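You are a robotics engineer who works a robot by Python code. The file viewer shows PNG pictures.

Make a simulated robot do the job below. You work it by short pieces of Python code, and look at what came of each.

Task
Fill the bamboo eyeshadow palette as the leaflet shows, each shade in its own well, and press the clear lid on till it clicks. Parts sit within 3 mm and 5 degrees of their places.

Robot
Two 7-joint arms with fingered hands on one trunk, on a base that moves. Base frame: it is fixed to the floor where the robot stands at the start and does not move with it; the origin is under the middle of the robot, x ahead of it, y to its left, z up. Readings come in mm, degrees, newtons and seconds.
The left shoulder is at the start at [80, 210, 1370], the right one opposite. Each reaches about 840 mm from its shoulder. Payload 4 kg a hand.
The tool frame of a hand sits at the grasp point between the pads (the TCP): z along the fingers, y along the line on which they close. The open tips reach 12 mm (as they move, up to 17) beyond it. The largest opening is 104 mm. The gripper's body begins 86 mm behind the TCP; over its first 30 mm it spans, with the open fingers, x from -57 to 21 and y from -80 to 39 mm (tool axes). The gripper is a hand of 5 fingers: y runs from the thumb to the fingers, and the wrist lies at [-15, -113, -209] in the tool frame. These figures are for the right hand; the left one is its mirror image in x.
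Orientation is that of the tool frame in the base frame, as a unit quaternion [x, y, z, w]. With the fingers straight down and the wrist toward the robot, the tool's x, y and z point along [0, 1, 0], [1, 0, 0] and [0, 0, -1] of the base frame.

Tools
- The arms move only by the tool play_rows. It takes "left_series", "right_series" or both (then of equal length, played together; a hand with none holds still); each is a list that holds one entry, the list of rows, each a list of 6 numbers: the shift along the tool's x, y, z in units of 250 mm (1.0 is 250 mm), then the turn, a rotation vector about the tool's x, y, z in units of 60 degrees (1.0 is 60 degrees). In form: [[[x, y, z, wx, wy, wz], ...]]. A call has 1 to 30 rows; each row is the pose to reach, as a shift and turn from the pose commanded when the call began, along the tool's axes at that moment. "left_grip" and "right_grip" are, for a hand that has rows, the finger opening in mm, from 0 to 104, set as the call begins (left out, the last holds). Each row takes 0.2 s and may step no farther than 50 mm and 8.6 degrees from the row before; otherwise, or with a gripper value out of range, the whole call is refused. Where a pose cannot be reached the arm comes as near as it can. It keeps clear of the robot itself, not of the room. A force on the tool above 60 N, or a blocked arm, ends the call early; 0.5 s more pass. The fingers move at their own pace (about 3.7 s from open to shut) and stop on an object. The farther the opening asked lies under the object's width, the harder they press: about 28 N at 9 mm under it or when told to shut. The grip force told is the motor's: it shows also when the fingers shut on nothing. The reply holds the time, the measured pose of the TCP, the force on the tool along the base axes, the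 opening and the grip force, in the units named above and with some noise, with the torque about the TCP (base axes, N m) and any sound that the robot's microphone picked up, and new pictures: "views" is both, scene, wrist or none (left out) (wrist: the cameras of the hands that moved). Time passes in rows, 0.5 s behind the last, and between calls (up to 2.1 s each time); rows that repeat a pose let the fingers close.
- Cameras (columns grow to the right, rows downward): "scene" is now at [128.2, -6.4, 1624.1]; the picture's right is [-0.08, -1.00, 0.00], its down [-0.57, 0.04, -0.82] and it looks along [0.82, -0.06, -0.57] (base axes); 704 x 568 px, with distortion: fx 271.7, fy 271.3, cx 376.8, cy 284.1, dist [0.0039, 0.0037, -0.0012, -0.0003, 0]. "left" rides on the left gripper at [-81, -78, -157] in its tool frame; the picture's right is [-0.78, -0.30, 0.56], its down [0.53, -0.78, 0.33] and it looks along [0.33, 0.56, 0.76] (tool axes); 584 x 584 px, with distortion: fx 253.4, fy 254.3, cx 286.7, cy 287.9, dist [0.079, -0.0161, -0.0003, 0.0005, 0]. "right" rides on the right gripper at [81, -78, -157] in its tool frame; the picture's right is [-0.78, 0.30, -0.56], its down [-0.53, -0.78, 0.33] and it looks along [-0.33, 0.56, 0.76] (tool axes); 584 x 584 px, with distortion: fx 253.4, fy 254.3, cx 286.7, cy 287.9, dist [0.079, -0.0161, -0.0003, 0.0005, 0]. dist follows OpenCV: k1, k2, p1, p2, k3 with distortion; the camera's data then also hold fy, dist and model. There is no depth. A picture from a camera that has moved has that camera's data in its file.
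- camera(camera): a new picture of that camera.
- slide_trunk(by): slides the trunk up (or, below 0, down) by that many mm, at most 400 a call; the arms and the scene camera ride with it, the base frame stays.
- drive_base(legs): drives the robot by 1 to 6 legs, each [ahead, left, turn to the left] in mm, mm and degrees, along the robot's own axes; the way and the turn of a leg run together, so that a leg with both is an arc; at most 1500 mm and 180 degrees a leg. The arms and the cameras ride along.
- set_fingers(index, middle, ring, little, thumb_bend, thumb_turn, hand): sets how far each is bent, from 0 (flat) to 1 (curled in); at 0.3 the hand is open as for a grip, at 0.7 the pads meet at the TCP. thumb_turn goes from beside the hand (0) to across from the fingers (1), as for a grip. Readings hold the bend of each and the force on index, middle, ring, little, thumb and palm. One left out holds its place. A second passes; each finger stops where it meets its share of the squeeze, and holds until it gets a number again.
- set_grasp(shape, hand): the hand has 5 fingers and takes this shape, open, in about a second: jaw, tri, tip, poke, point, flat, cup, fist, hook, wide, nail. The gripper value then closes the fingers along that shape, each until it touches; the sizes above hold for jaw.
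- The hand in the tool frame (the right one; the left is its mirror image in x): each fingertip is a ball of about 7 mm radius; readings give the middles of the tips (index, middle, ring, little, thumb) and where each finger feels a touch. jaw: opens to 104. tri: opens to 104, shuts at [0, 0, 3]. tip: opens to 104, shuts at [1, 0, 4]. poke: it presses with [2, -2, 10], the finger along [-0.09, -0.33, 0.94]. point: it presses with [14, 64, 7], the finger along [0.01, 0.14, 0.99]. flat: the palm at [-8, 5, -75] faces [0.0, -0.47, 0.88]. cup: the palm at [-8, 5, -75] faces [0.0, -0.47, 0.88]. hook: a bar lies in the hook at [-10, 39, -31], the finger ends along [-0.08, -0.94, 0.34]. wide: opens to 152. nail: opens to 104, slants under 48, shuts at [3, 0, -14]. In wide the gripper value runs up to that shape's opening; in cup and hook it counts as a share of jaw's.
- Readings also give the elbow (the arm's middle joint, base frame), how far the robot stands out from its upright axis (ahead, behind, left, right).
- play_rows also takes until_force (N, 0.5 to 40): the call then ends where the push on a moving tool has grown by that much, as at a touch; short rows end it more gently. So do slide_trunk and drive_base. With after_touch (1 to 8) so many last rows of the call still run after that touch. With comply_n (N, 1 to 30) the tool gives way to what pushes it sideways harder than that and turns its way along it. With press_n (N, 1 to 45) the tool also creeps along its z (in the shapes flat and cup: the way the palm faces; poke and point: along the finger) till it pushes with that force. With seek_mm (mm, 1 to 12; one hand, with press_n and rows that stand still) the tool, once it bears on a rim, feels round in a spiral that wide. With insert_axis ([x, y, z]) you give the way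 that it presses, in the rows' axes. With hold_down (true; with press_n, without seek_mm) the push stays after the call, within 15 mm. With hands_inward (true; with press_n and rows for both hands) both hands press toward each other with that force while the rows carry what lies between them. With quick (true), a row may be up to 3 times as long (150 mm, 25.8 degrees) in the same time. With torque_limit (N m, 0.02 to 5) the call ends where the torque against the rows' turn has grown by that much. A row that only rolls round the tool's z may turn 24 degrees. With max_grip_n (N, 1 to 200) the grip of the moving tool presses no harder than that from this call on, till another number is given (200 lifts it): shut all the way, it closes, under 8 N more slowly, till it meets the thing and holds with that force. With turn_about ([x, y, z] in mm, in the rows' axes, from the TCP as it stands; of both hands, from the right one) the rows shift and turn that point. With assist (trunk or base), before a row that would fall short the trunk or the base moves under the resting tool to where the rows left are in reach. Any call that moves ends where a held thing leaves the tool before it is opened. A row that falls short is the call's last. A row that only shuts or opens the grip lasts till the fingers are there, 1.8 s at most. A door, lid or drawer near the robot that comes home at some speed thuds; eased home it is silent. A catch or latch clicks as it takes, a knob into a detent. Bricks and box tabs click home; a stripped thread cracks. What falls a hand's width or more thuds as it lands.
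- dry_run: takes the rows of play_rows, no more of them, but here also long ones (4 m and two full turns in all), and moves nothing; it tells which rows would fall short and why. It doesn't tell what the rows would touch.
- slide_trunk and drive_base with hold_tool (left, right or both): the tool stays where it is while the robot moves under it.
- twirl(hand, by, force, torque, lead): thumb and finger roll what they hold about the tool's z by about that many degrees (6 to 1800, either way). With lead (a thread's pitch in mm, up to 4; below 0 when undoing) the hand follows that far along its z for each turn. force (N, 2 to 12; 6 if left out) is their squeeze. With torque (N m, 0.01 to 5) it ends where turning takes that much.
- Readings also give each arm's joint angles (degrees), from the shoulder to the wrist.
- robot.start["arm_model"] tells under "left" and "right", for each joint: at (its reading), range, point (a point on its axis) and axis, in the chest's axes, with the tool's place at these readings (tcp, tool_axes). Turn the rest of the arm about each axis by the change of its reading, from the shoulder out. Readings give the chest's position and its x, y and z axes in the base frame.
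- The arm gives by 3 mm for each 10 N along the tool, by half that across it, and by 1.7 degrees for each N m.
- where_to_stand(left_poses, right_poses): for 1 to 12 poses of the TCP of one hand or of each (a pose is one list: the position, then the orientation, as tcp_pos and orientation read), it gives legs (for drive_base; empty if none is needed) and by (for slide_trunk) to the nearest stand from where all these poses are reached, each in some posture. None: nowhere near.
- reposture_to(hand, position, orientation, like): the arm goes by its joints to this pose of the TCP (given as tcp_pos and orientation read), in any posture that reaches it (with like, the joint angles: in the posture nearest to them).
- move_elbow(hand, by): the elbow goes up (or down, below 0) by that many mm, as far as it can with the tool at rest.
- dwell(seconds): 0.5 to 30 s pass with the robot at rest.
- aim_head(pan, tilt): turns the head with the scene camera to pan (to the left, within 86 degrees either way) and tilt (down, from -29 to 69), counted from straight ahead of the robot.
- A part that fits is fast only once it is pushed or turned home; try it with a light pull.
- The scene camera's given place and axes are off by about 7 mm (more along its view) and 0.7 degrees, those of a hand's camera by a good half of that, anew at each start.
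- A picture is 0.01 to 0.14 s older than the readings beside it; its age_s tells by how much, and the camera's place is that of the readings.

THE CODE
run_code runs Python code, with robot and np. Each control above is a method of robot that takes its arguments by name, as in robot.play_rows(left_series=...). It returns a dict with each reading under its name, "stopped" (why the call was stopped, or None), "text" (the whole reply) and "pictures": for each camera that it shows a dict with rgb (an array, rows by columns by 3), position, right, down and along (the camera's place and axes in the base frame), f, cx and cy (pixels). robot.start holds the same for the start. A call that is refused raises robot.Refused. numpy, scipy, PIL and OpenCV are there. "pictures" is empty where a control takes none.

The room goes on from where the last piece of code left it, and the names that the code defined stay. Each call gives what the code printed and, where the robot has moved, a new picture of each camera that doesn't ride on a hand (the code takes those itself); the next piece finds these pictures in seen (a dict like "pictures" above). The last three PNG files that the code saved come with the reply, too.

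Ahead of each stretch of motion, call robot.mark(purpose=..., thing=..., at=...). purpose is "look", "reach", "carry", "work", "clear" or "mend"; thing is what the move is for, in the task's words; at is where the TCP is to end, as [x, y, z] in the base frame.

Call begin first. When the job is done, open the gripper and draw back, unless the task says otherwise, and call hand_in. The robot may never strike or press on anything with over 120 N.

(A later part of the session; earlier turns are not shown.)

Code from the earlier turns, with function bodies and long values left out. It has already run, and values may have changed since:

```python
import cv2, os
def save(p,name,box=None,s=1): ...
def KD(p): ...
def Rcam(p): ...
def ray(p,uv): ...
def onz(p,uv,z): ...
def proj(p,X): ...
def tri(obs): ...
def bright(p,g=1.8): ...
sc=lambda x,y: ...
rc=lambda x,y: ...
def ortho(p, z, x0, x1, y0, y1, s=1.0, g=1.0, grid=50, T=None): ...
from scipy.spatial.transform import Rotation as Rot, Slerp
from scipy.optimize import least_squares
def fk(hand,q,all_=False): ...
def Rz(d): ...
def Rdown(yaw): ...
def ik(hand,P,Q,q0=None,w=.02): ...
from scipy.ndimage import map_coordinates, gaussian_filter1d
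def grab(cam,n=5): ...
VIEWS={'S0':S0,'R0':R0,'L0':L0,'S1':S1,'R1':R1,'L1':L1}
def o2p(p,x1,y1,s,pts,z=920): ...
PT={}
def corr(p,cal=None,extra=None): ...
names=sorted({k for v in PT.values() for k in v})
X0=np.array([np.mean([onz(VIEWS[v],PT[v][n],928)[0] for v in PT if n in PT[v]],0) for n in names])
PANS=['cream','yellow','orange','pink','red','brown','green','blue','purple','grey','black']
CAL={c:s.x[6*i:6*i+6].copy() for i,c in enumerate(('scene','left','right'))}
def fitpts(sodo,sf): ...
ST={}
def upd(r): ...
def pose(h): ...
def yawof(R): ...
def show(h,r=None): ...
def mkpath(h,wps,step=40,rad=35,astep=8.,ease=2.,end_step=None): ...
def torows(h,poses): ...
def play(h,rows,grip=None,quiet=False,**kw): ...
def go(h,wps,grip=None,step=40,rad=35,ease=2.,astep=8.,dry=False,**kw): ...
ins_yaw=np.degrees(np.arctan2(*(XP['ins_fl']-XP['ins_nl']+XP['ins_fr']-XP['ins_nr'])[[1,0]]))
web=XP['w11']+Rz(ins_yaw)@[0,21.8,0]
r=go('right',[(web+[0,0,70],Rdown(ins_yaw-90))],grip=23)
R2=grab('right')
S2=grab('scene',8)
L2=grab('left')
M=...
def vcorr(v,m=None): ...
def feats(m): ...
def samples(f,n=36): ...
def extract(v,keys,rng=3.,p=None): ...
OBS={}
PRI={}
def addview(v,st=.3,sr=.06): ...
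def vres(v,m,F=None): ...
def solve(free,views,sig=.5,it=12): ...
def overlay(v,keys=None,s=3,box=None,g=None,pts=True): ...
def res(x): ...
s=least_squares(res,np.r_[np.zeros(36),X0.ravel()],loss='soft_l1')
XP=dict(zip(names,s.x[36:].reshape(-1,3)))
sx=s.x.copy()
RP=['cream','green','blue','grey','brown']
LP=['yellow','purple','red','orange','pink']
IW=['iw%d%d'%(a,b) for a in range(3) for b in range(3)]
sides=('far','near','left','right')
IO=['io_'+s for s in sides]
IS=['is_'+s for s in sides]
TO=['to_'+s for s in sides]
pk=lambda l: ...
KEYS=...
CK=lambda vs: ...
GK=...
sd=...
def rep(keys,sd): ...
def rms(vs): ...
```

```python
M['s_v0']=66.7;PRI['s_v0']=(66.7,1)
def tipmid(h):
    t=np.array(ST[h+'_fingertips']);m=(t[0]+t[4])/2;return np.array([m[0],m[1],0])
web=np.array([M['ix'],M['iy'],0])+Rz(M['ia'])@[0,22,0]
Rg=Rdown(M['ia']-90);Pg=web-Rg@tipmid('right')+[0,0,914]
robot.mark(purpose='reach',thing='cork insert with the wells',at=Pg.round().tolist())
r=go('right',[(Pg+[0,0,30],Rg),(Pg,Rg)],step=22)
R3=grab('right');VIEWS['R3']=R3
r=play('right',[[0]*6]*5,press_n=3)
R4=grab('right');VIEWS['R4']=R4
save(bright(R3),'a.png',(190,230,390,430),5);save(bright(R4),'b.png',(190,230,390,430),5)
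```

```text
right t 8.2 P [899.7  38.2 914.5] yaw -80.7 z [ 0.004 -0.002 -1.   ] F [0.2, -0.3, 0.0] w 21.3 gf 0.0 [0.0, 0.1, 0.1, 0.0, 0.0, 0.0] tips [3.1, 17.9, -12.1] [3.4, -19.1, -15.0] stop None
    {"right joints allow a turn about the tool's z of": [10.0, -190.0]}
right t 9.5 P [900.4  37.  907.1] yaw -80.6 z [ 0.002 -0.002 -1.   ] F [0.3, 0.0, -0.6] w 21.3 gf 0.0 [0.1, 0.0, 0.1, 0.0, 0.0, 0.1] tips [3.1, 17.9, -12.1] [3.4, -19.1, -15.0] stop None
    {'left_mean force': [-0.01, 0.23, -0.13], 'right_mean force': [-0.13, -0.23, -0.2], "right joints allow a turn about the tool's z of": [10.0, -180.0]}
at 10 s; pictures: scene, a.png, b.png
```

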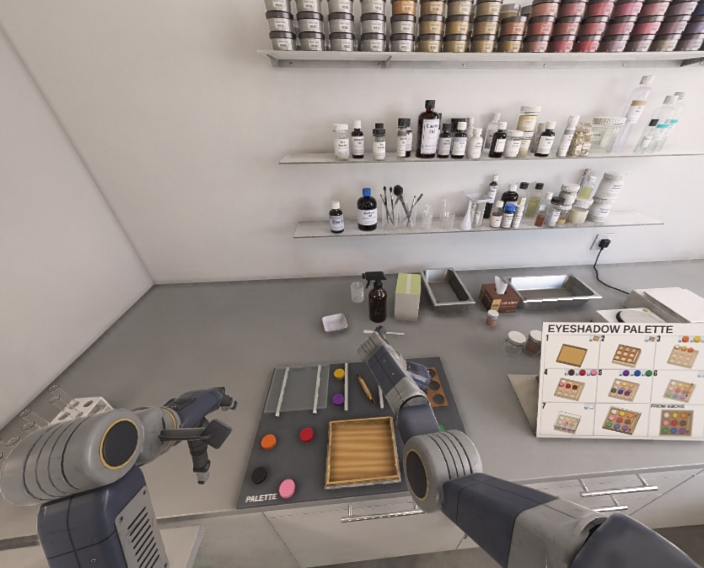

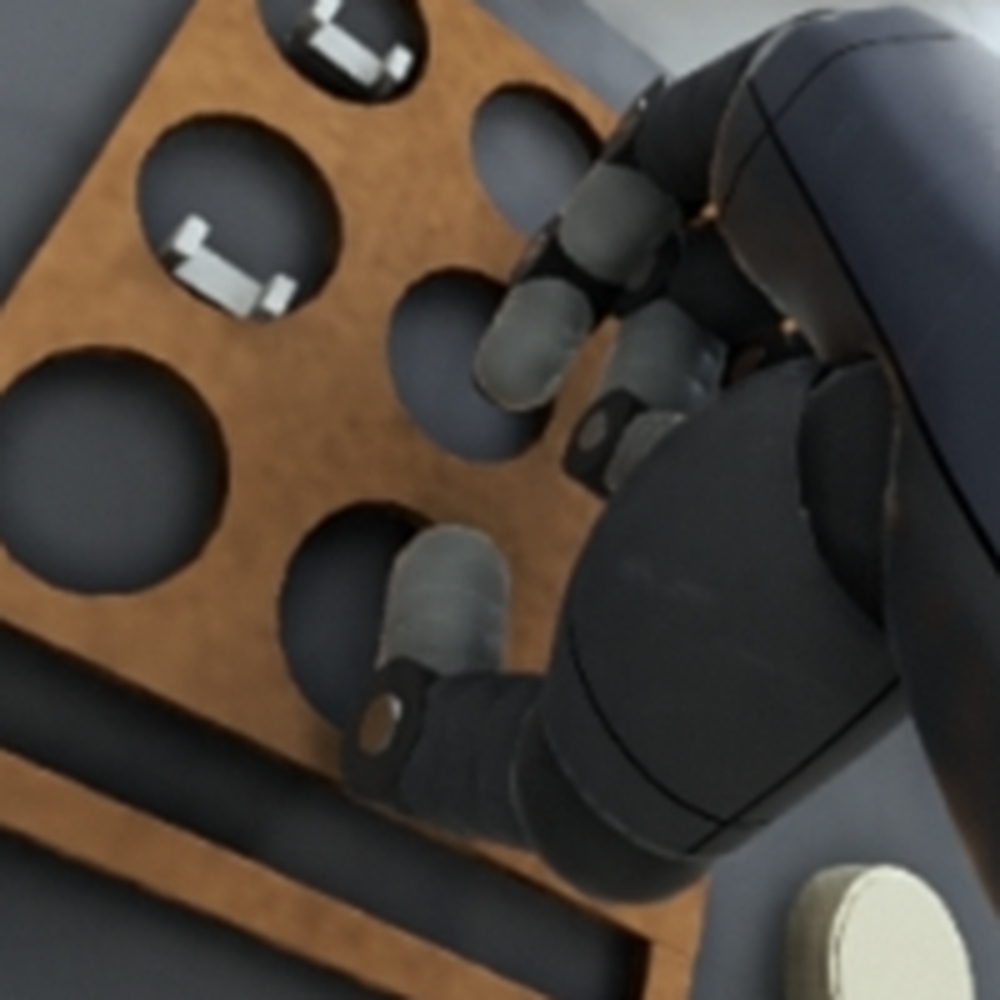

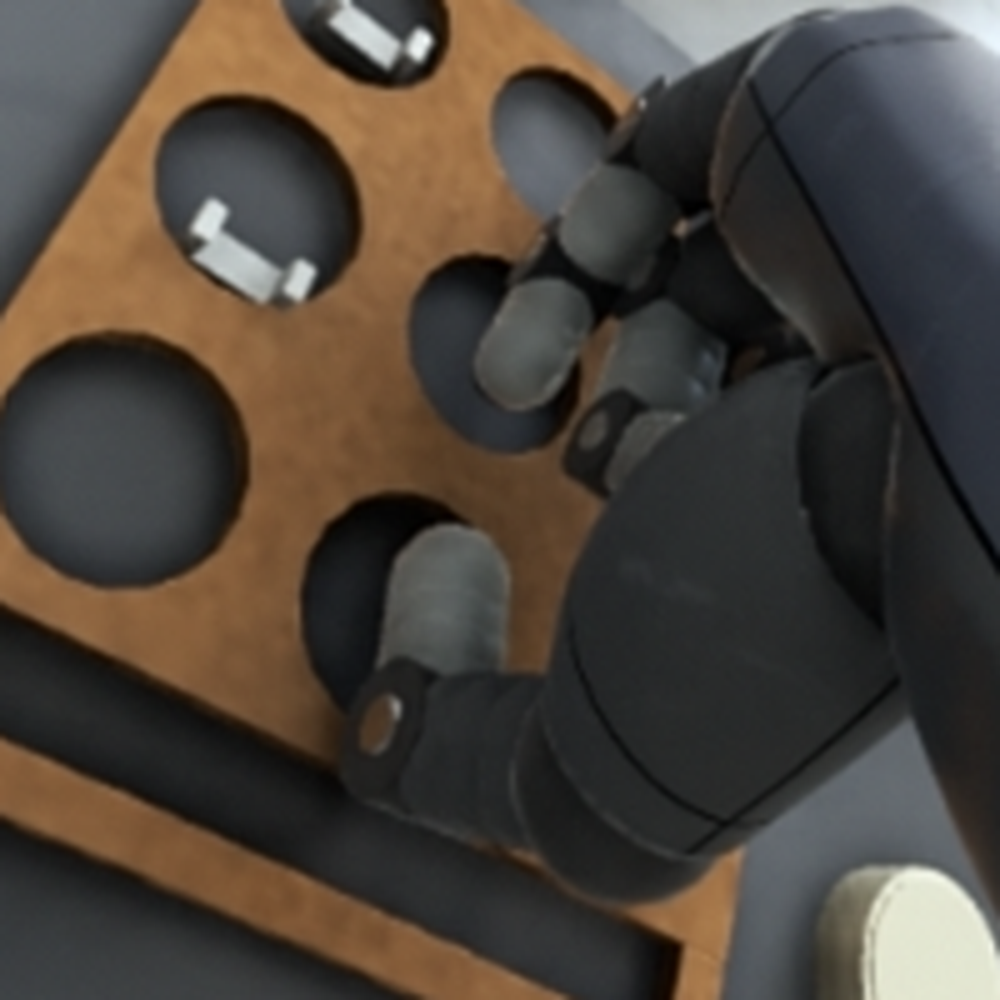

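```python
for v in('R3','R4'):
    addview(v);KEYS[v]=pk(['cream'])+IW[:6]+IS+['io_far']
def refit(new,views=None,gk=None,rngs=(3,1.5)):
    views=views or list(KEYS)
    for rng in rngs:
        for v in new: OBS[v]=extract(v,KEYS[v],rng)
        sd=solve(CK(views)+(gk or GK),views)
    rms(new);return sd
sd=refit(['R3','R4'])
rep([k for k in M if k.startswith('c_right') or k[:4] in('e_R2','e_R3','e_R4')]+GK[:20],sd)
def tipov(v,h,s=6,box=(230,250,350,390),r=(7,8.5),im=None):
    p=vcorr(v);P,R=pose(h)
    if im is None: im=cv2.resize(bright(p,2.2 if h=='right' else 1.4),None,fx=s,fy=s,interpolation=cv2.INTER_CUBIC)
    for i,rr in zip((0,4),r):
        X=P+R@np.array(ST[h+'_fingertips'][i]);d=X-p['position'];d/=np.linalg.norm(d);a=np.cross(d,[0,0,1]);a/=np.linalg.norm(a);b=np.cross(d,a)
        t=np.linspace(0,2*np.pi,40);print(X.round(1))
        for q in proj(p,X+rr*(np.outer(np.cos(t),a)+np.outer(np.sin(t),b))): cv2.circle(im,tuple(np.round((q+.5)*s-.5).astype(int).tolist()),1,(0,255,0),-1)
    return im[box[1]*s:box[3]*s,box[0]*s:box[2]*s]
save(tipov('R4','right',8,im=overlay('R4',None,8,g=2.2)),'a.png')
L=grab('left');save(bright(L,1.5),'b.png',(484,0,584,120),8)
```

```text
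{'R3': 0.078, 'R4': 0.094}
c_right0 4.75(1.23), c_right1 4.40(0.89), c_right2 -2.77(1.54), c_right3 -0.14(0.07), c_right4 0.00(0.07), c_right5 0.32(0.08), e_R20 0.39(0.21), e_R21 0.54(0.22), e_R22 0.06(0.22), e_R23 0.07(0.05), e_R24 0.01(0.04), e_R25 0.00(0.04), e_R30 -0.49(0.20), e_R31 -0.02(0.21), e_R32 0.40(0.21), e_R33 -0.06(0.05), e_R34 0.02(0.05), e_R35 -0.01(0.04), e_R40 0.03(0.20), e_R41 -0.46(0.21), e_R42 -0.63(0.21), e_R43 0.01(0.05), e_R44 -0.02(0.05), e_R45 -0.00(0.04), zp 921.44(1.85), Rp 15.77(0.07), ix 906.60(0.68), iy 15.64(0.64), iz 915.74(1.85), ia 9.63(0.10), ip 43.82(0.09), Rw 16.48(0.06), i_u1 65.24(0.25), i_v0 -64.91(0.20), i_v1 85.14(0.23), s_v0 66.70(1.00), s_v1 78.65(0.17), s_u 57.31(0.13), tx 725.96(0.73), ty 169.16(0.73), ta 8.04(0.11), tz 928.38(1.85), tU 69.66(0.16), tV 79.87(0.15)
[906.4  19.9 919.2]
[900.6  56.4 922.1]
at 10 s; pictures: a.png, b.png
```

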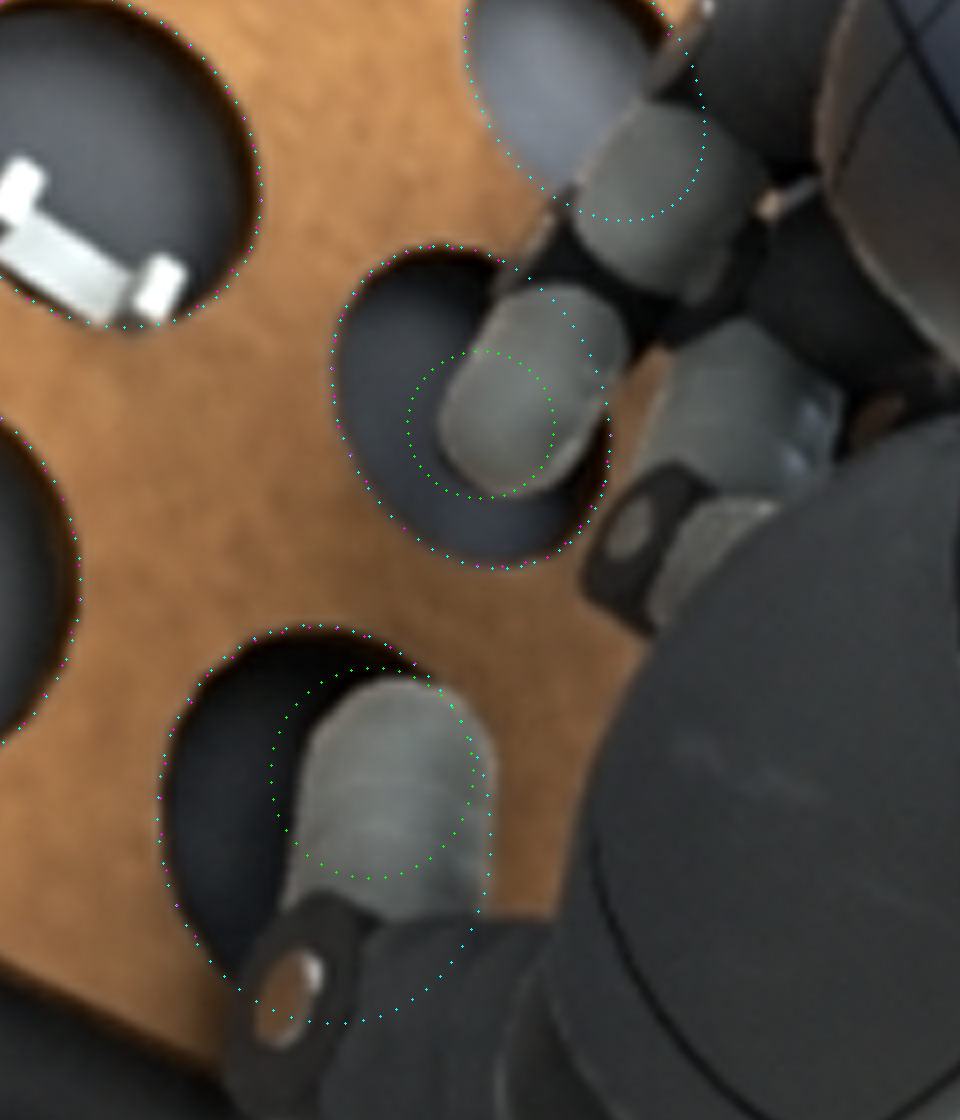

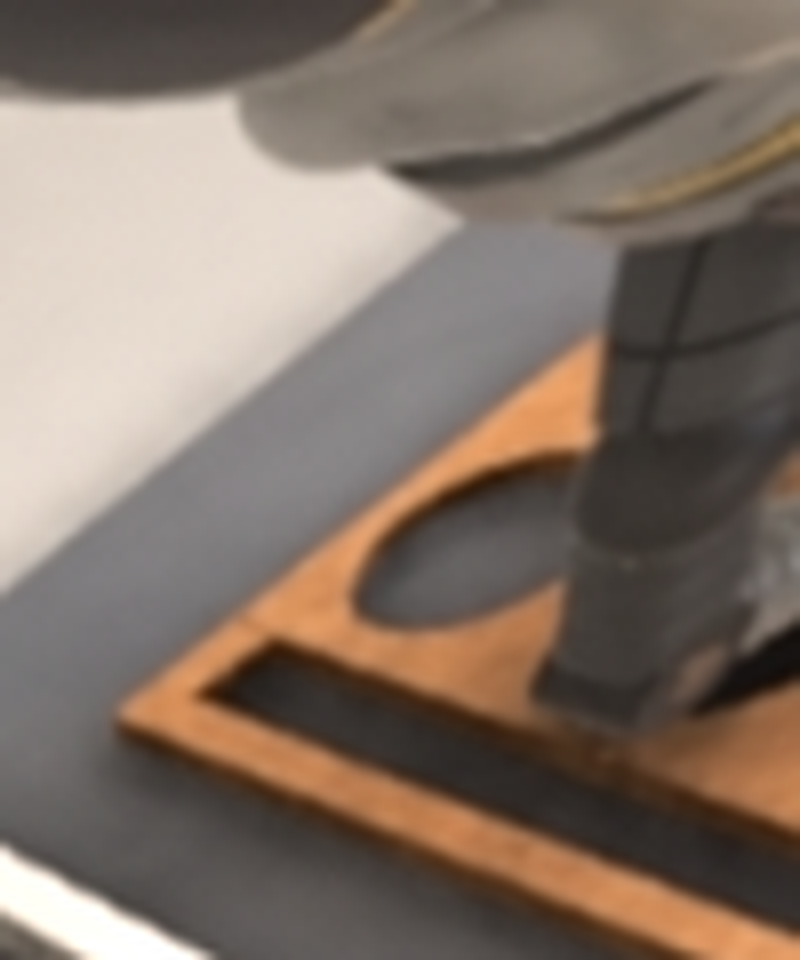

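```python
TIPOBS=[]
def addtip(v,h,i,uv,s=.4):
    p=VIEWS[v];P,R=pose(h);X=P+R@np.array(ST[h+'_fingertips'][i]);TIPOBS.append((p,X,np.array(uv),s))
addtip('R4','right',0,(230+508/8-.5,250+424/8-.5));addtip('R4','right',4,(230+398/8-.5,250+777/8-.5))
r=play('right',[[0]*6]*6,press_n=3);print(r['text'])
R5=grab('right');VIEWS['R5']=R5
save(bright(R5,2.2),'a.png',(230,250,350,390),8)
L=grab('left');save(bright(L,1.5),'b.png',(484,0,584,120),8)
```

```text
right t 11.2 P [902.1  36.8 903.6] yaw -80.7 z [ 0.004  0.    -1.   ] F [0.7, 0.1, 3.3] w 24.0 gf 0.0 [1.4, 0.0, 0.0, 0.2, 2.2, 0.0] tips [2.9, 18.9, -14.3] [2.6, -19.1, -16.7] stop None
    {'left_mean force': [0.03, 0.12, 0.07], 'right_mean force': [0.15, -0.12, 1.61], 'right_touch': [[-0.2, 37.2, -17.1], None, None, None, [1.1, -38.5, -12.0]], "right joints allow a turn about the tool's z of": [10.0, -180.0]}
time: 11.2
left_tcp_pos: [638.4, 406.2, 1133.9]
left_orientation: [0.657, 0.754, -0.001, 0.0]
left_contact_force: [0.1, -0.7, 0.1]
left_mean force: [0.03, 0.12, 0.07]
left_moment: [-0.03, 0.0, 0.01]
left_width: 103.6
left_finger_force: 0.1
left_shape: jaw
left_bend: [0.3, 0.3, 0.3, 0.3, 0.3, 0.97]
left_finger forces: [0.0, 0.0, 0.0, 0.1, 0.0, 0.0]
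left_fingertips: [[-5.9, 58.1, 2.7], [10.8, 58.9, 4.8], [26.8, 59.2, -0.3], [43.6, 56.8, -19.1], [0.1, -58.6, 2.1]]
left_joint angles: [23.0, 15.1, -4.3, 134.1, 13.2, -113.0, -9.3]
left_elbow: [394.7, 350.5, 1073.9]
right_tcp_pos: [902.1, 36.8, 903.6]
right_orientation: [0.997, 0.081, 0.002, 0.0]
right_contact_force: [0.7, 0.1, 3.3]
right_mean force: [0.15, -0.12, 1.61]
right_moment: [0.06, 0.05, 0.0]
right_width: 24.0
right_finger_force: 0.0
right_shape: nail
right_bend: [0.72, 0.93, 0.95, 0.96, 0.5, 1.0]
right_finger forces: [1.4, 0.0, 0.0, 0.2, 2.2, 0.0]
right_fingertips: [[2.9, 18.9, -14.3], [-9.5, -4.5, -47.1], [-25.5, -7.8, -56.2], [-36.9, -8.8, -60.6], [2.6, -19.1, -16.7]]
right_touch: [[-0.2, 37.2, -17.1], -, -, -, [1.1, -38.5, -12.0]]
right_joint angles: [-24.5, 53.1, 20.0, 22.5, -52.3, -86.2, 111.4]
right_elbow: [595.0, 28.9, 1175.0]
right joints allow a turn about the tool's z of: [10.0, -180.0]
trunk travel left (down, up): [-745.0, 95.0]
robot x, y, heading: [297.4, 99.0, 7.9]
stands out: [619.0, 270.0, 322.0, 295.0]
chest position: [299.6, 100.1, 1370.5]
chest axes: [[0.9906, 0.1364, -0.0022], [-0.1364, 0.9907, -0.0007], [0.0021, 0.001, 1.0]]
head pan, tilt: [-4.5, 34.9]
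at 11 s; pictures: scene, a.png, b.png
```

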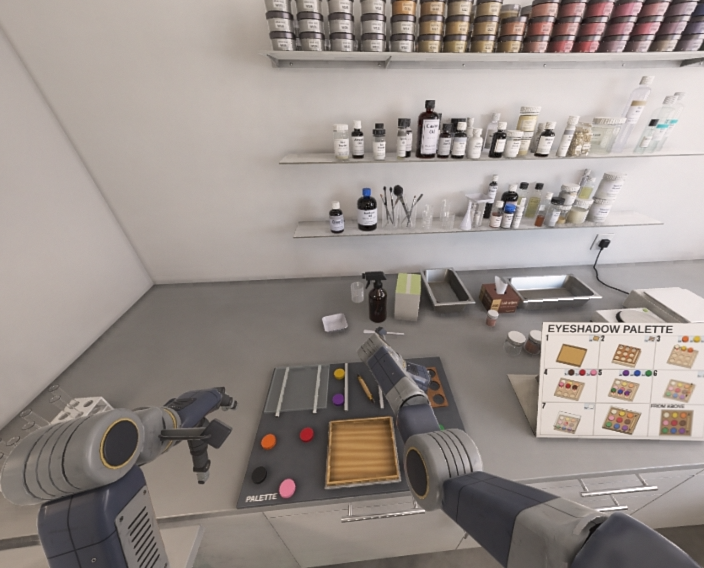

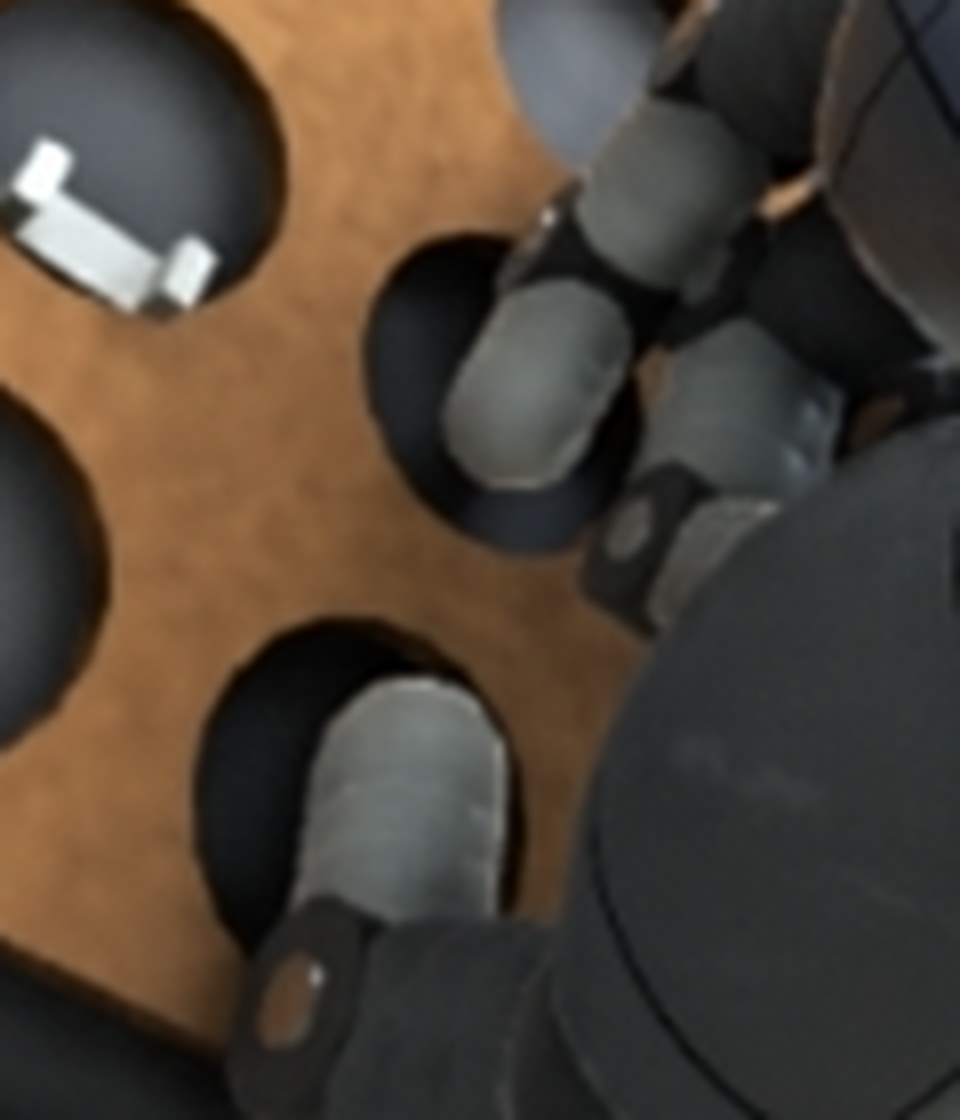

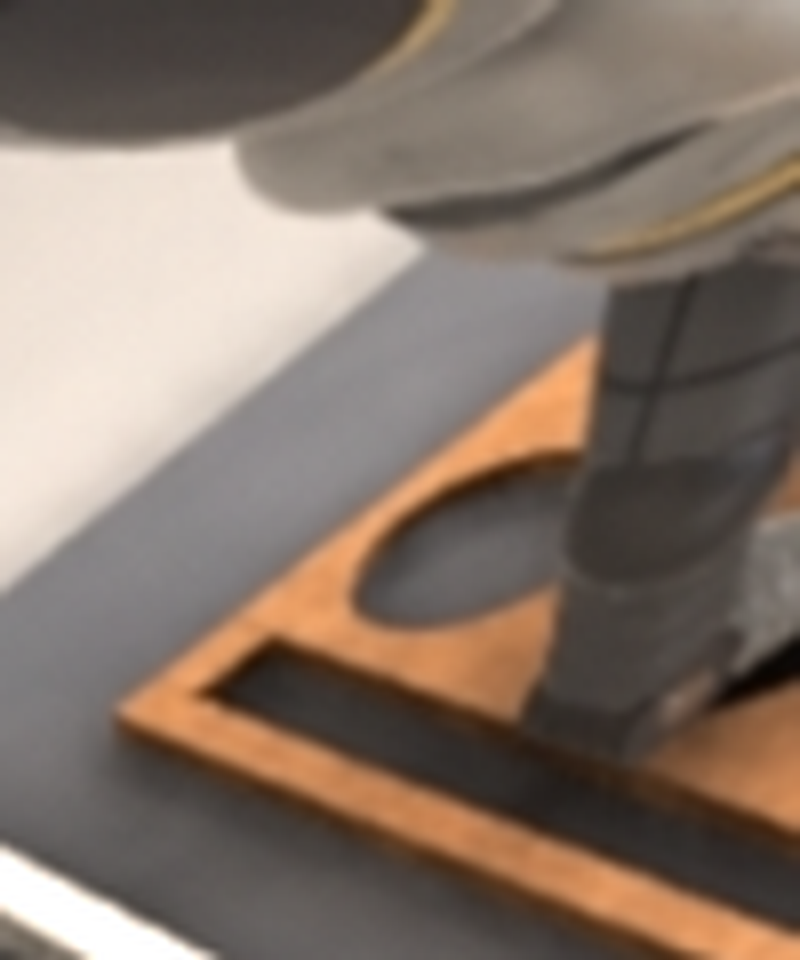

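```python
r=play('right',[[0]*6]*6,grip=14,press_n=3)
R6=grab('right');VIEWS['R6']=R6
save(bright(R6,2.2),'a.png',(230,250,350,390),8)
L=grab('left');save(bright(L,1.5),'b.png',(484,0,584,120),8)
```

```text
right t 13.3 P [900.7  37.1 901.6] yaw -80.7 z [ 0.004 -0.002 -1.   ] F [0.2, -0.6, 3.1] w 9.4 gf 1.0 [1.8, 0.0, 0.1, 0.1, 0.6, 0.0] tips [4.0, 10.8, -13.8] [3.2, -12.4, -15.7] stop None
    {'left_mean force': [0.0, -0.09, -0.17], 'right_mean force': [-0.18, -0.03, 2.31], 'right_touch': [[6.7, 11.9, -8.4], None, None, None, [3.3, -6.3, -11.5]], "right joints allow a turn about the tool's z of": [10.0, -180.0]}
at 13 s; pictures: scene, a.png, b.png
```

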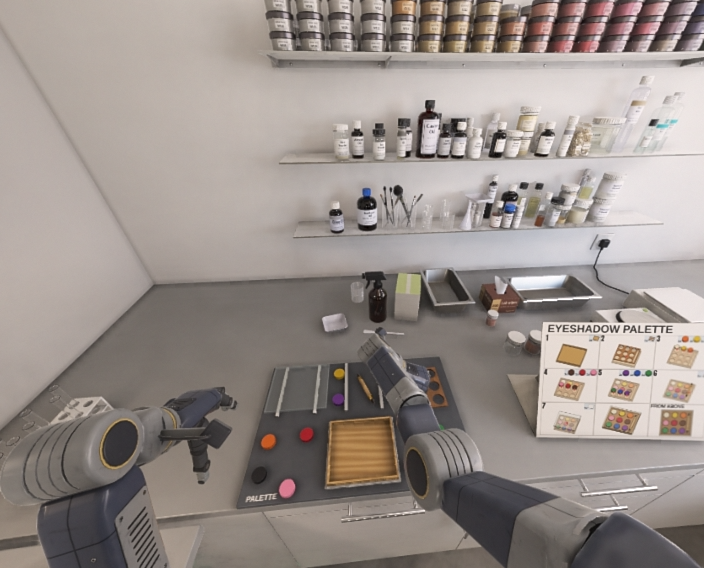

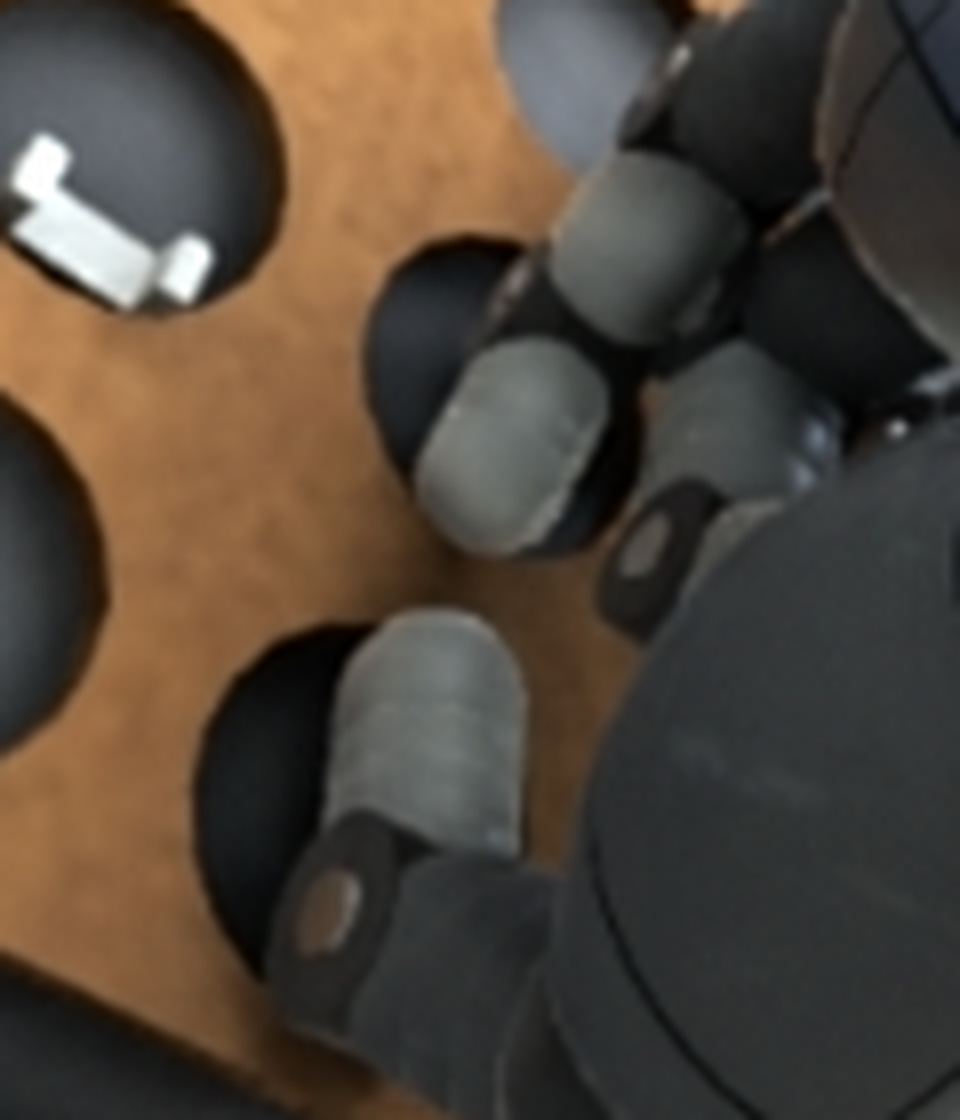

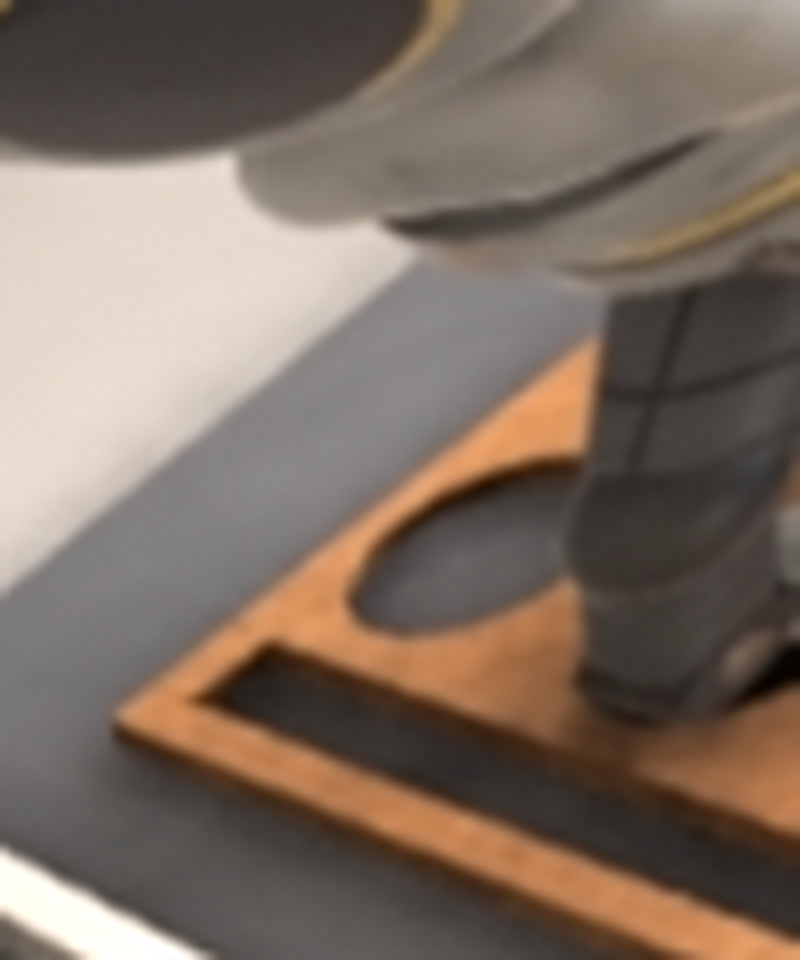

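```python
r=play('right',[[0]*6]*5,grip=0,press_n=3,max_grip_n=5)
p=grab('right');save(bright(p,2.2),'a.png',(230,250,350,390),8)
robot.mark(purpose='carry',thing='cork insert with the wells',at=[901,37,926])
P,R=pose('right')
r=play('right',torows('right',[(P+[0,0,d],R) for d in(3,9,17,25)]))
R7=grab('right');VIEWS['R7']=R7
save(bright(R7,2),'b.png',(120,180,420,480),4)
L=grab('left');save(bright(L,1.5),'c.png',(484,0,584,120),8)
```

```text
right t 14.5 P [900.7  37.4 902. ] yaw -80.7 z [ 0.004 -0.002 -1.   ] F [-0.4, 0.1, 2.8] w 8.1 gf 5.0 [4.2, 0.0, 0.0, 0.1, 4.0, 0.1] tips [3.9, 10.4, -13.8] [1.7, -12.2, -16.1] stop None
    {'left_mean force': [-0.11, -0.06, 0.11], 'right_mean force': [-0.59, -0.26, 3.2], 'right_touch': [[2.2, 7.8, -8.5], None, None, None, [0.8, -6.1, -11.0]], "right joints allow a turn about the tool's z of": [10.0, -180.0]}
right t 15.7 P [900.1  38.1 927.3] yaw -80.6 z [ 0.002  0.    -1.   ] F [-0.5, -0.3, 0.3] w 7.3 gf 5.1 [3.0, 0.0, 0.1, 0.0, 3.0, 0.1] tips [3.9, 10.4, -13.8] [1.9, -10.6, -15.6] stop None
    {'right_touch': [[-0.2, 4.5, -8.6], None, None, None, [-0.9, -6.1, -8.7]], "right joints allow a turn about the tool's z of": [10.0, -190.0]}
at 16 s; pictures: scene, a.png, b.png, c.png
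```

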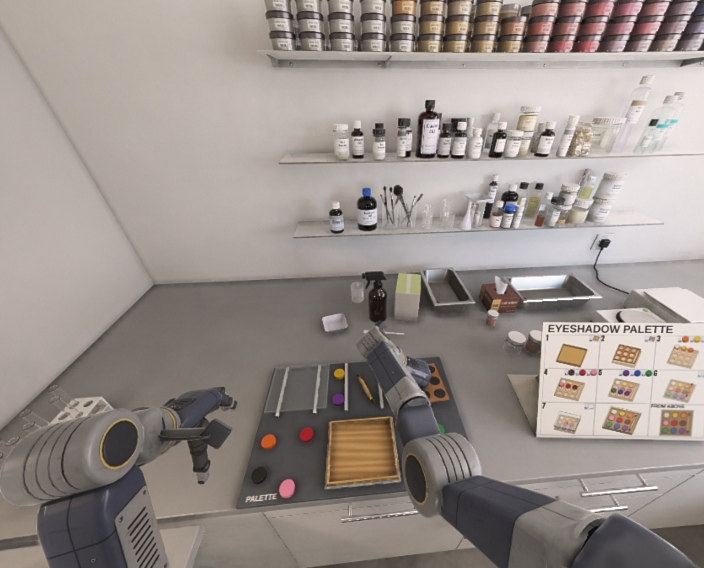

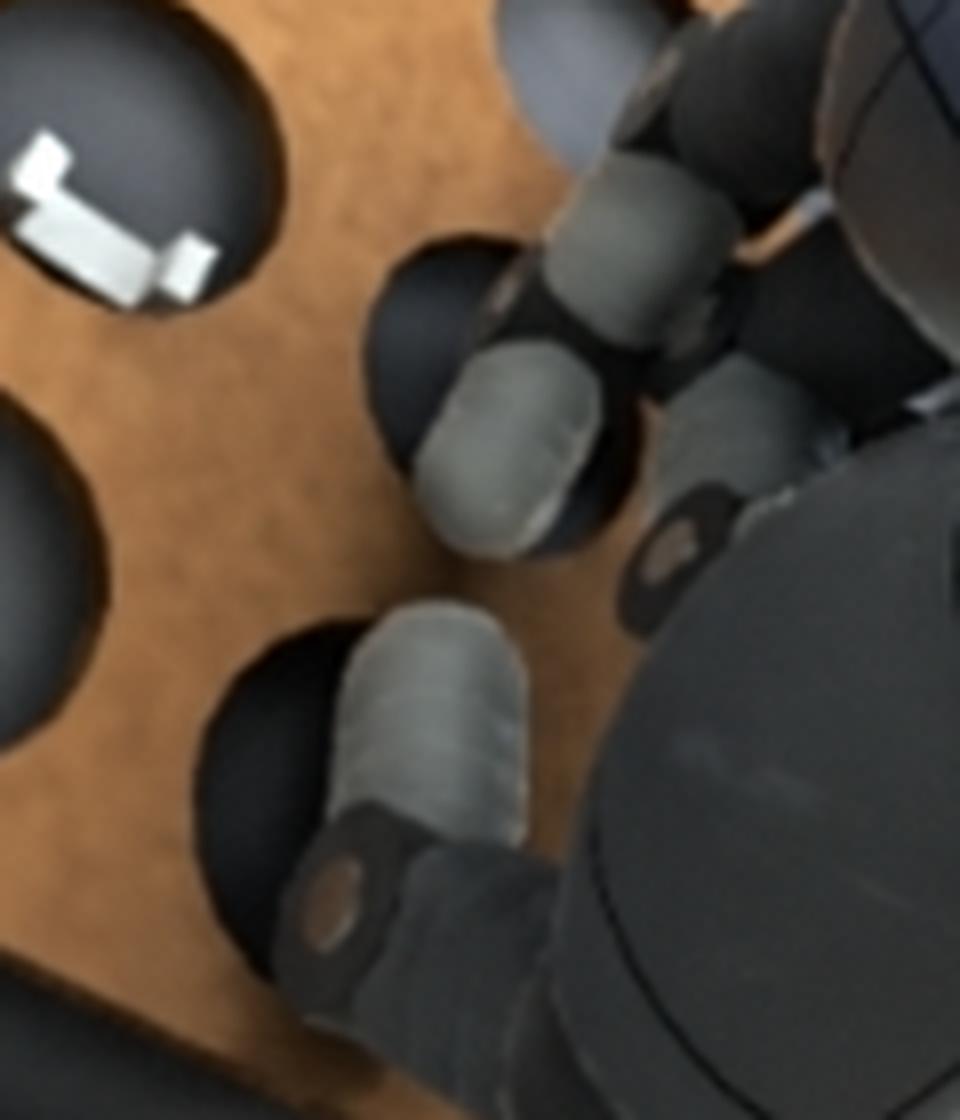

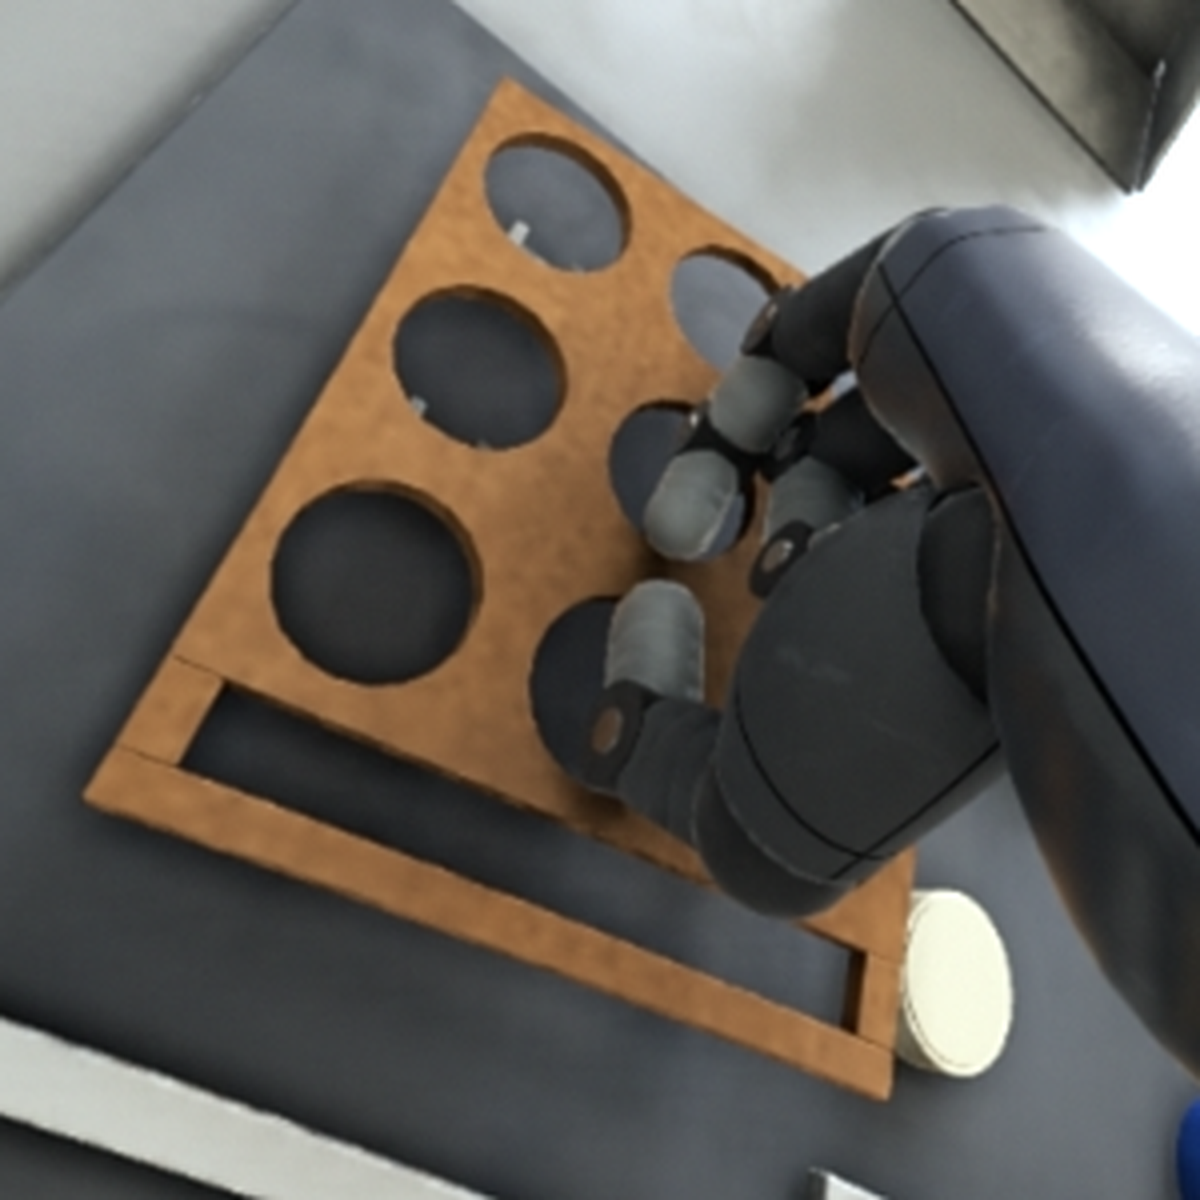

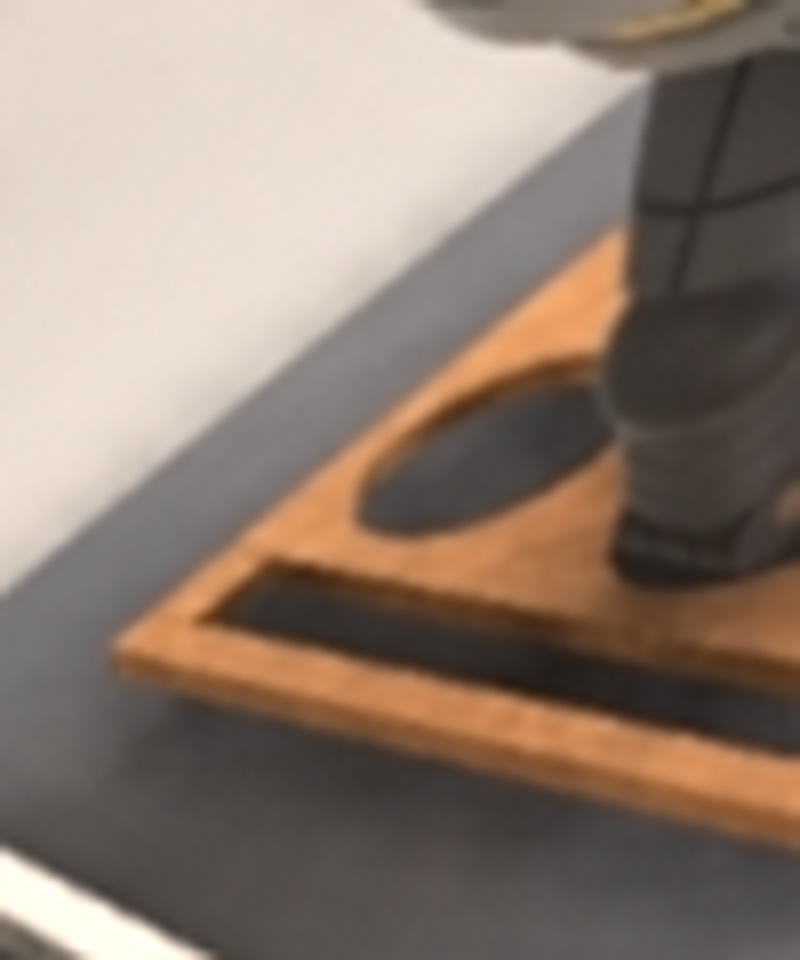

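```python
PRI['iz']=(912.5,.4)
sd=solve(CK(list(KEYS))+GK,list(KEYS));rep([k for k in M if k[:2] in('c_','f_')]+GK,sd)
for p,X,uv,s_ in TIPOBS: print(proj(vcorr(p),X)[0]-uv)
def insfit(v,keys,init=None,pts=None,rngs=(3,1.5)):
    p=vcorr(VIEWS[v]);K,D=KD(p);O=np.array([M['ix'],M['iy'],M['iz']]);A=Rz(M['ia'])
    if pts is not None:
        ok,rv,tv=cv2.solvePnP(np.array([a for a,b in pts],float),np.array([b for a,b in pts],float),K,D,flags=cv2.SOLVEPNP_IPPE)
        Ro=Rcam(p)@cv2.Rodrigues(rv)[0];Po=p['position']+Rcam(p)@tv.ravel()
    else: Po,Ro=init
    def virt(x):
        R=cv2.Rodrigues(np.radians(x[3:]))[0]@Ro;P=Po+x[:3];q=dict(p);q['position']=O+A@R.T@(p['position']-P);q['right'],q['down'],q['along']=(A@R.T@Rcam(p)).T;return q,P,R
    x=np.zeros(6);F=feats(M)
    for rng in rngs:
        ob=extract(v,keys,rng,p=virt(x)[0])
        def f(x):
            q=virt(x)[0];C=q['position'];o=[]
            for k,a in ob.items():
                X=onz(q,a[:,:2],O[2]);g=F[k];e=np.linalg.norm(X-g[1],axis=1)-g[2] if g[0]=='c' else (X-g[1])@g[3]
                o.append(e*a[:,2]-g[-2]*M['b_'+p['cam']])
            return np.concatenate(o)
        s=least_squares(f,x,loss='cauchy',f_scale=.3);x=s.x
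    q,P,R=virt(x);print('insert',P.round(2),'ypr',Rot.from_matrix(R).as_euler('ZYX',degrees=True).round(2),'res',np.median(np.abs(s.fun)).round(3),len(s.fun))
    return P,R,q
c4=lambda x,y:(120+x/4-.5,180+y/4-.5)
Pi,Ri,q=insfit('R7',IW[:6]+IS+['io_far','io_right','io_near'],pts=[((65,-65,0),c4(506,77)),((65,85,0),c4(83,796)),((-65,85,0),c4(890,1098)),((44,44,0),c4(376,582)),((44,0,0),c4(479,366))])
for c in((65,-65),(65,85),(-65,85),(-65,-65)): print((Pi+Ri@[*c,0]).round(1))
P,R=pose('right');print([ (Ri.T@(P+R@ST['right_fingertips'][i]-Pi)).round(1) for i in(0,4)])
```

```text
c_scene0 -1.39(1.93), c_scene1 8.45(1.90), c_scene2 -3.94(2.19), c_scene3 0.15(0.13), c_scene4 -0.10(0.13), c_scene5 0.38(0.10), f_scene 0.02(0.24), c_left0 1.09(1.04), c_left1 -1.90(0.95), c_left2 7.58(1.20), c_left3 -0.03(0.09), c_left4 -0.01(0.08), c_left5 -0.07(0.09), f_left 0.28(0.25), c_right0 3.03(0.70), c_right1 5.32(0.71), c_right2 -0.60(0.86), c_right3 -0.16(0.07), c_right4 -0.01(0.07), c_right5 0.33(0.08), f_right -0.02(0.16), zp 918.37(0.42), Rp 15.78(0.07), ix 906.68(0.68), iy 15.64(0.64), iz 912.64(0.39), ia 9.62(0.10), ip 43.85(0.09), Rw 16.50(0.05), i_u1 65.25(0.25), i_v0 -64.93(0.20), i_v1 85.19(0.23), s_v0 66.70(1.00), s_v1 78.70(0.17), s_u 57.34(0.13), tx 725.97(0.73), ty 169.28(0.73), ta 8.03(0.10), tz 925.32(0.45), tU 69.70(0.16), tV 79.91(0.15), cream_x 796.58(0.67), cream_y 54.21(0.64), yellow_x 938.30(0.90), yellow_y 260.70(0.90), orange_x 730.50(0.99), orange_y 402.15(1.04), pink_x 637.44(0.92), pink_y 324.07(0.92), red_x 751.54(0.88), red_y 311.79(0.90), brown_x 702.90(0.68), brown_y -69.91(0.63), green_x 779.87(0.66), green_y -21.51(0.62), blue_x 696.75(0.67), blue_y 46.32(0.65), purple_x 851.71(0.82), purple_y 248.94(0.84), grey_x 716.33(0.65), grey_y -13.74(0.62)
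[-1.38452738 -1.20365469]
[-1.06433853 -1.80583105]
insert [907.34  17.95 935.48] ypr [11.46  4.66  0.23] res 0.093 273
[983.7 -32.9 929.9]
[954.  114.1 930.6]
[827.   88.4 941.1]
[856.7 -58.6 940.5]
[array([-0.1, 10.7,  5.6]), array([-1.4, 31.7,  7.2])]
at 16 s; pictures: none, as the robot has not moved
```

```python
def tool_for(h,Po,Ro,Pt,Rt):
    P,R=pose(h);dR=Rt@Ro.T;return Pt+dR@(P-Po),dR@R
Tc=np.array([M['tx'],M['ty'],0]);w11t=Tc+Rz(M['ta'])@[0,10.1,0]
P,R=pose('right')
Pt,Rt=tool_for('right',Pi,Ri,w11t+[0,0,950],Rz(M['ta']+180))
Rm=Slerp([0,1],Rot.from_matrix([Rz(88)@R,Rz(-88)@Rt]))(.5).as_matrix()
wp=[((P+Pt)/2+[0,0,30],Rm),(Pt,Rt)]
print(Pt,go('right',wp,rad=200,ease=4,astep=7.2,dry=True))
robot.mark(purpose='carry',thing='cork insert with the wells',at=Pt.round().tolist())
r=go('right',wp,rad=200,ease=4,astep=7.2)
R8=grab('right');L8=grab('left');VIEWS.update(R8=R8,L8=L8)
save(bright(R8,2),'a.png',(100,160,460,520),3.4);save(bright(L8,1.2),'b.png',(404,120,584,340),5)
```

```text
[729.91588305 158.67689891 941.50511404] (29, 'every row is in reach\nright fingertips at the last pose, as now bent (base frame): [[726.0, 166.0, 955.0], [743.0, 155.0, 996.0], [761.0, 154.0, 1003.0], [773.0, 155.0, 1007.0], [731.0, 146.0, 956.0]]')
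right t 22.0 P [730.5 157.  940.3] yaw 96.3 z [-0.082 -0.005 -0.997] F [-0.2, 0.1, -0.3] w 6.8 gf 5.1 [4.4, 0.1, 0.1, 0.0, 4.6, 0.0] tips [3.4, 9.7, -14.3] [1.8, -12.3, -14.9] stop None
    {'right_touch': [[-0.9, 4.4, -8.2], None, None, None, [-0.7, -6.0, -7.6]], "right joints allow a turn about the tool's z of": [240.0, -120.0]}
at 22 s; pictures: scene, a.png, b.png
```

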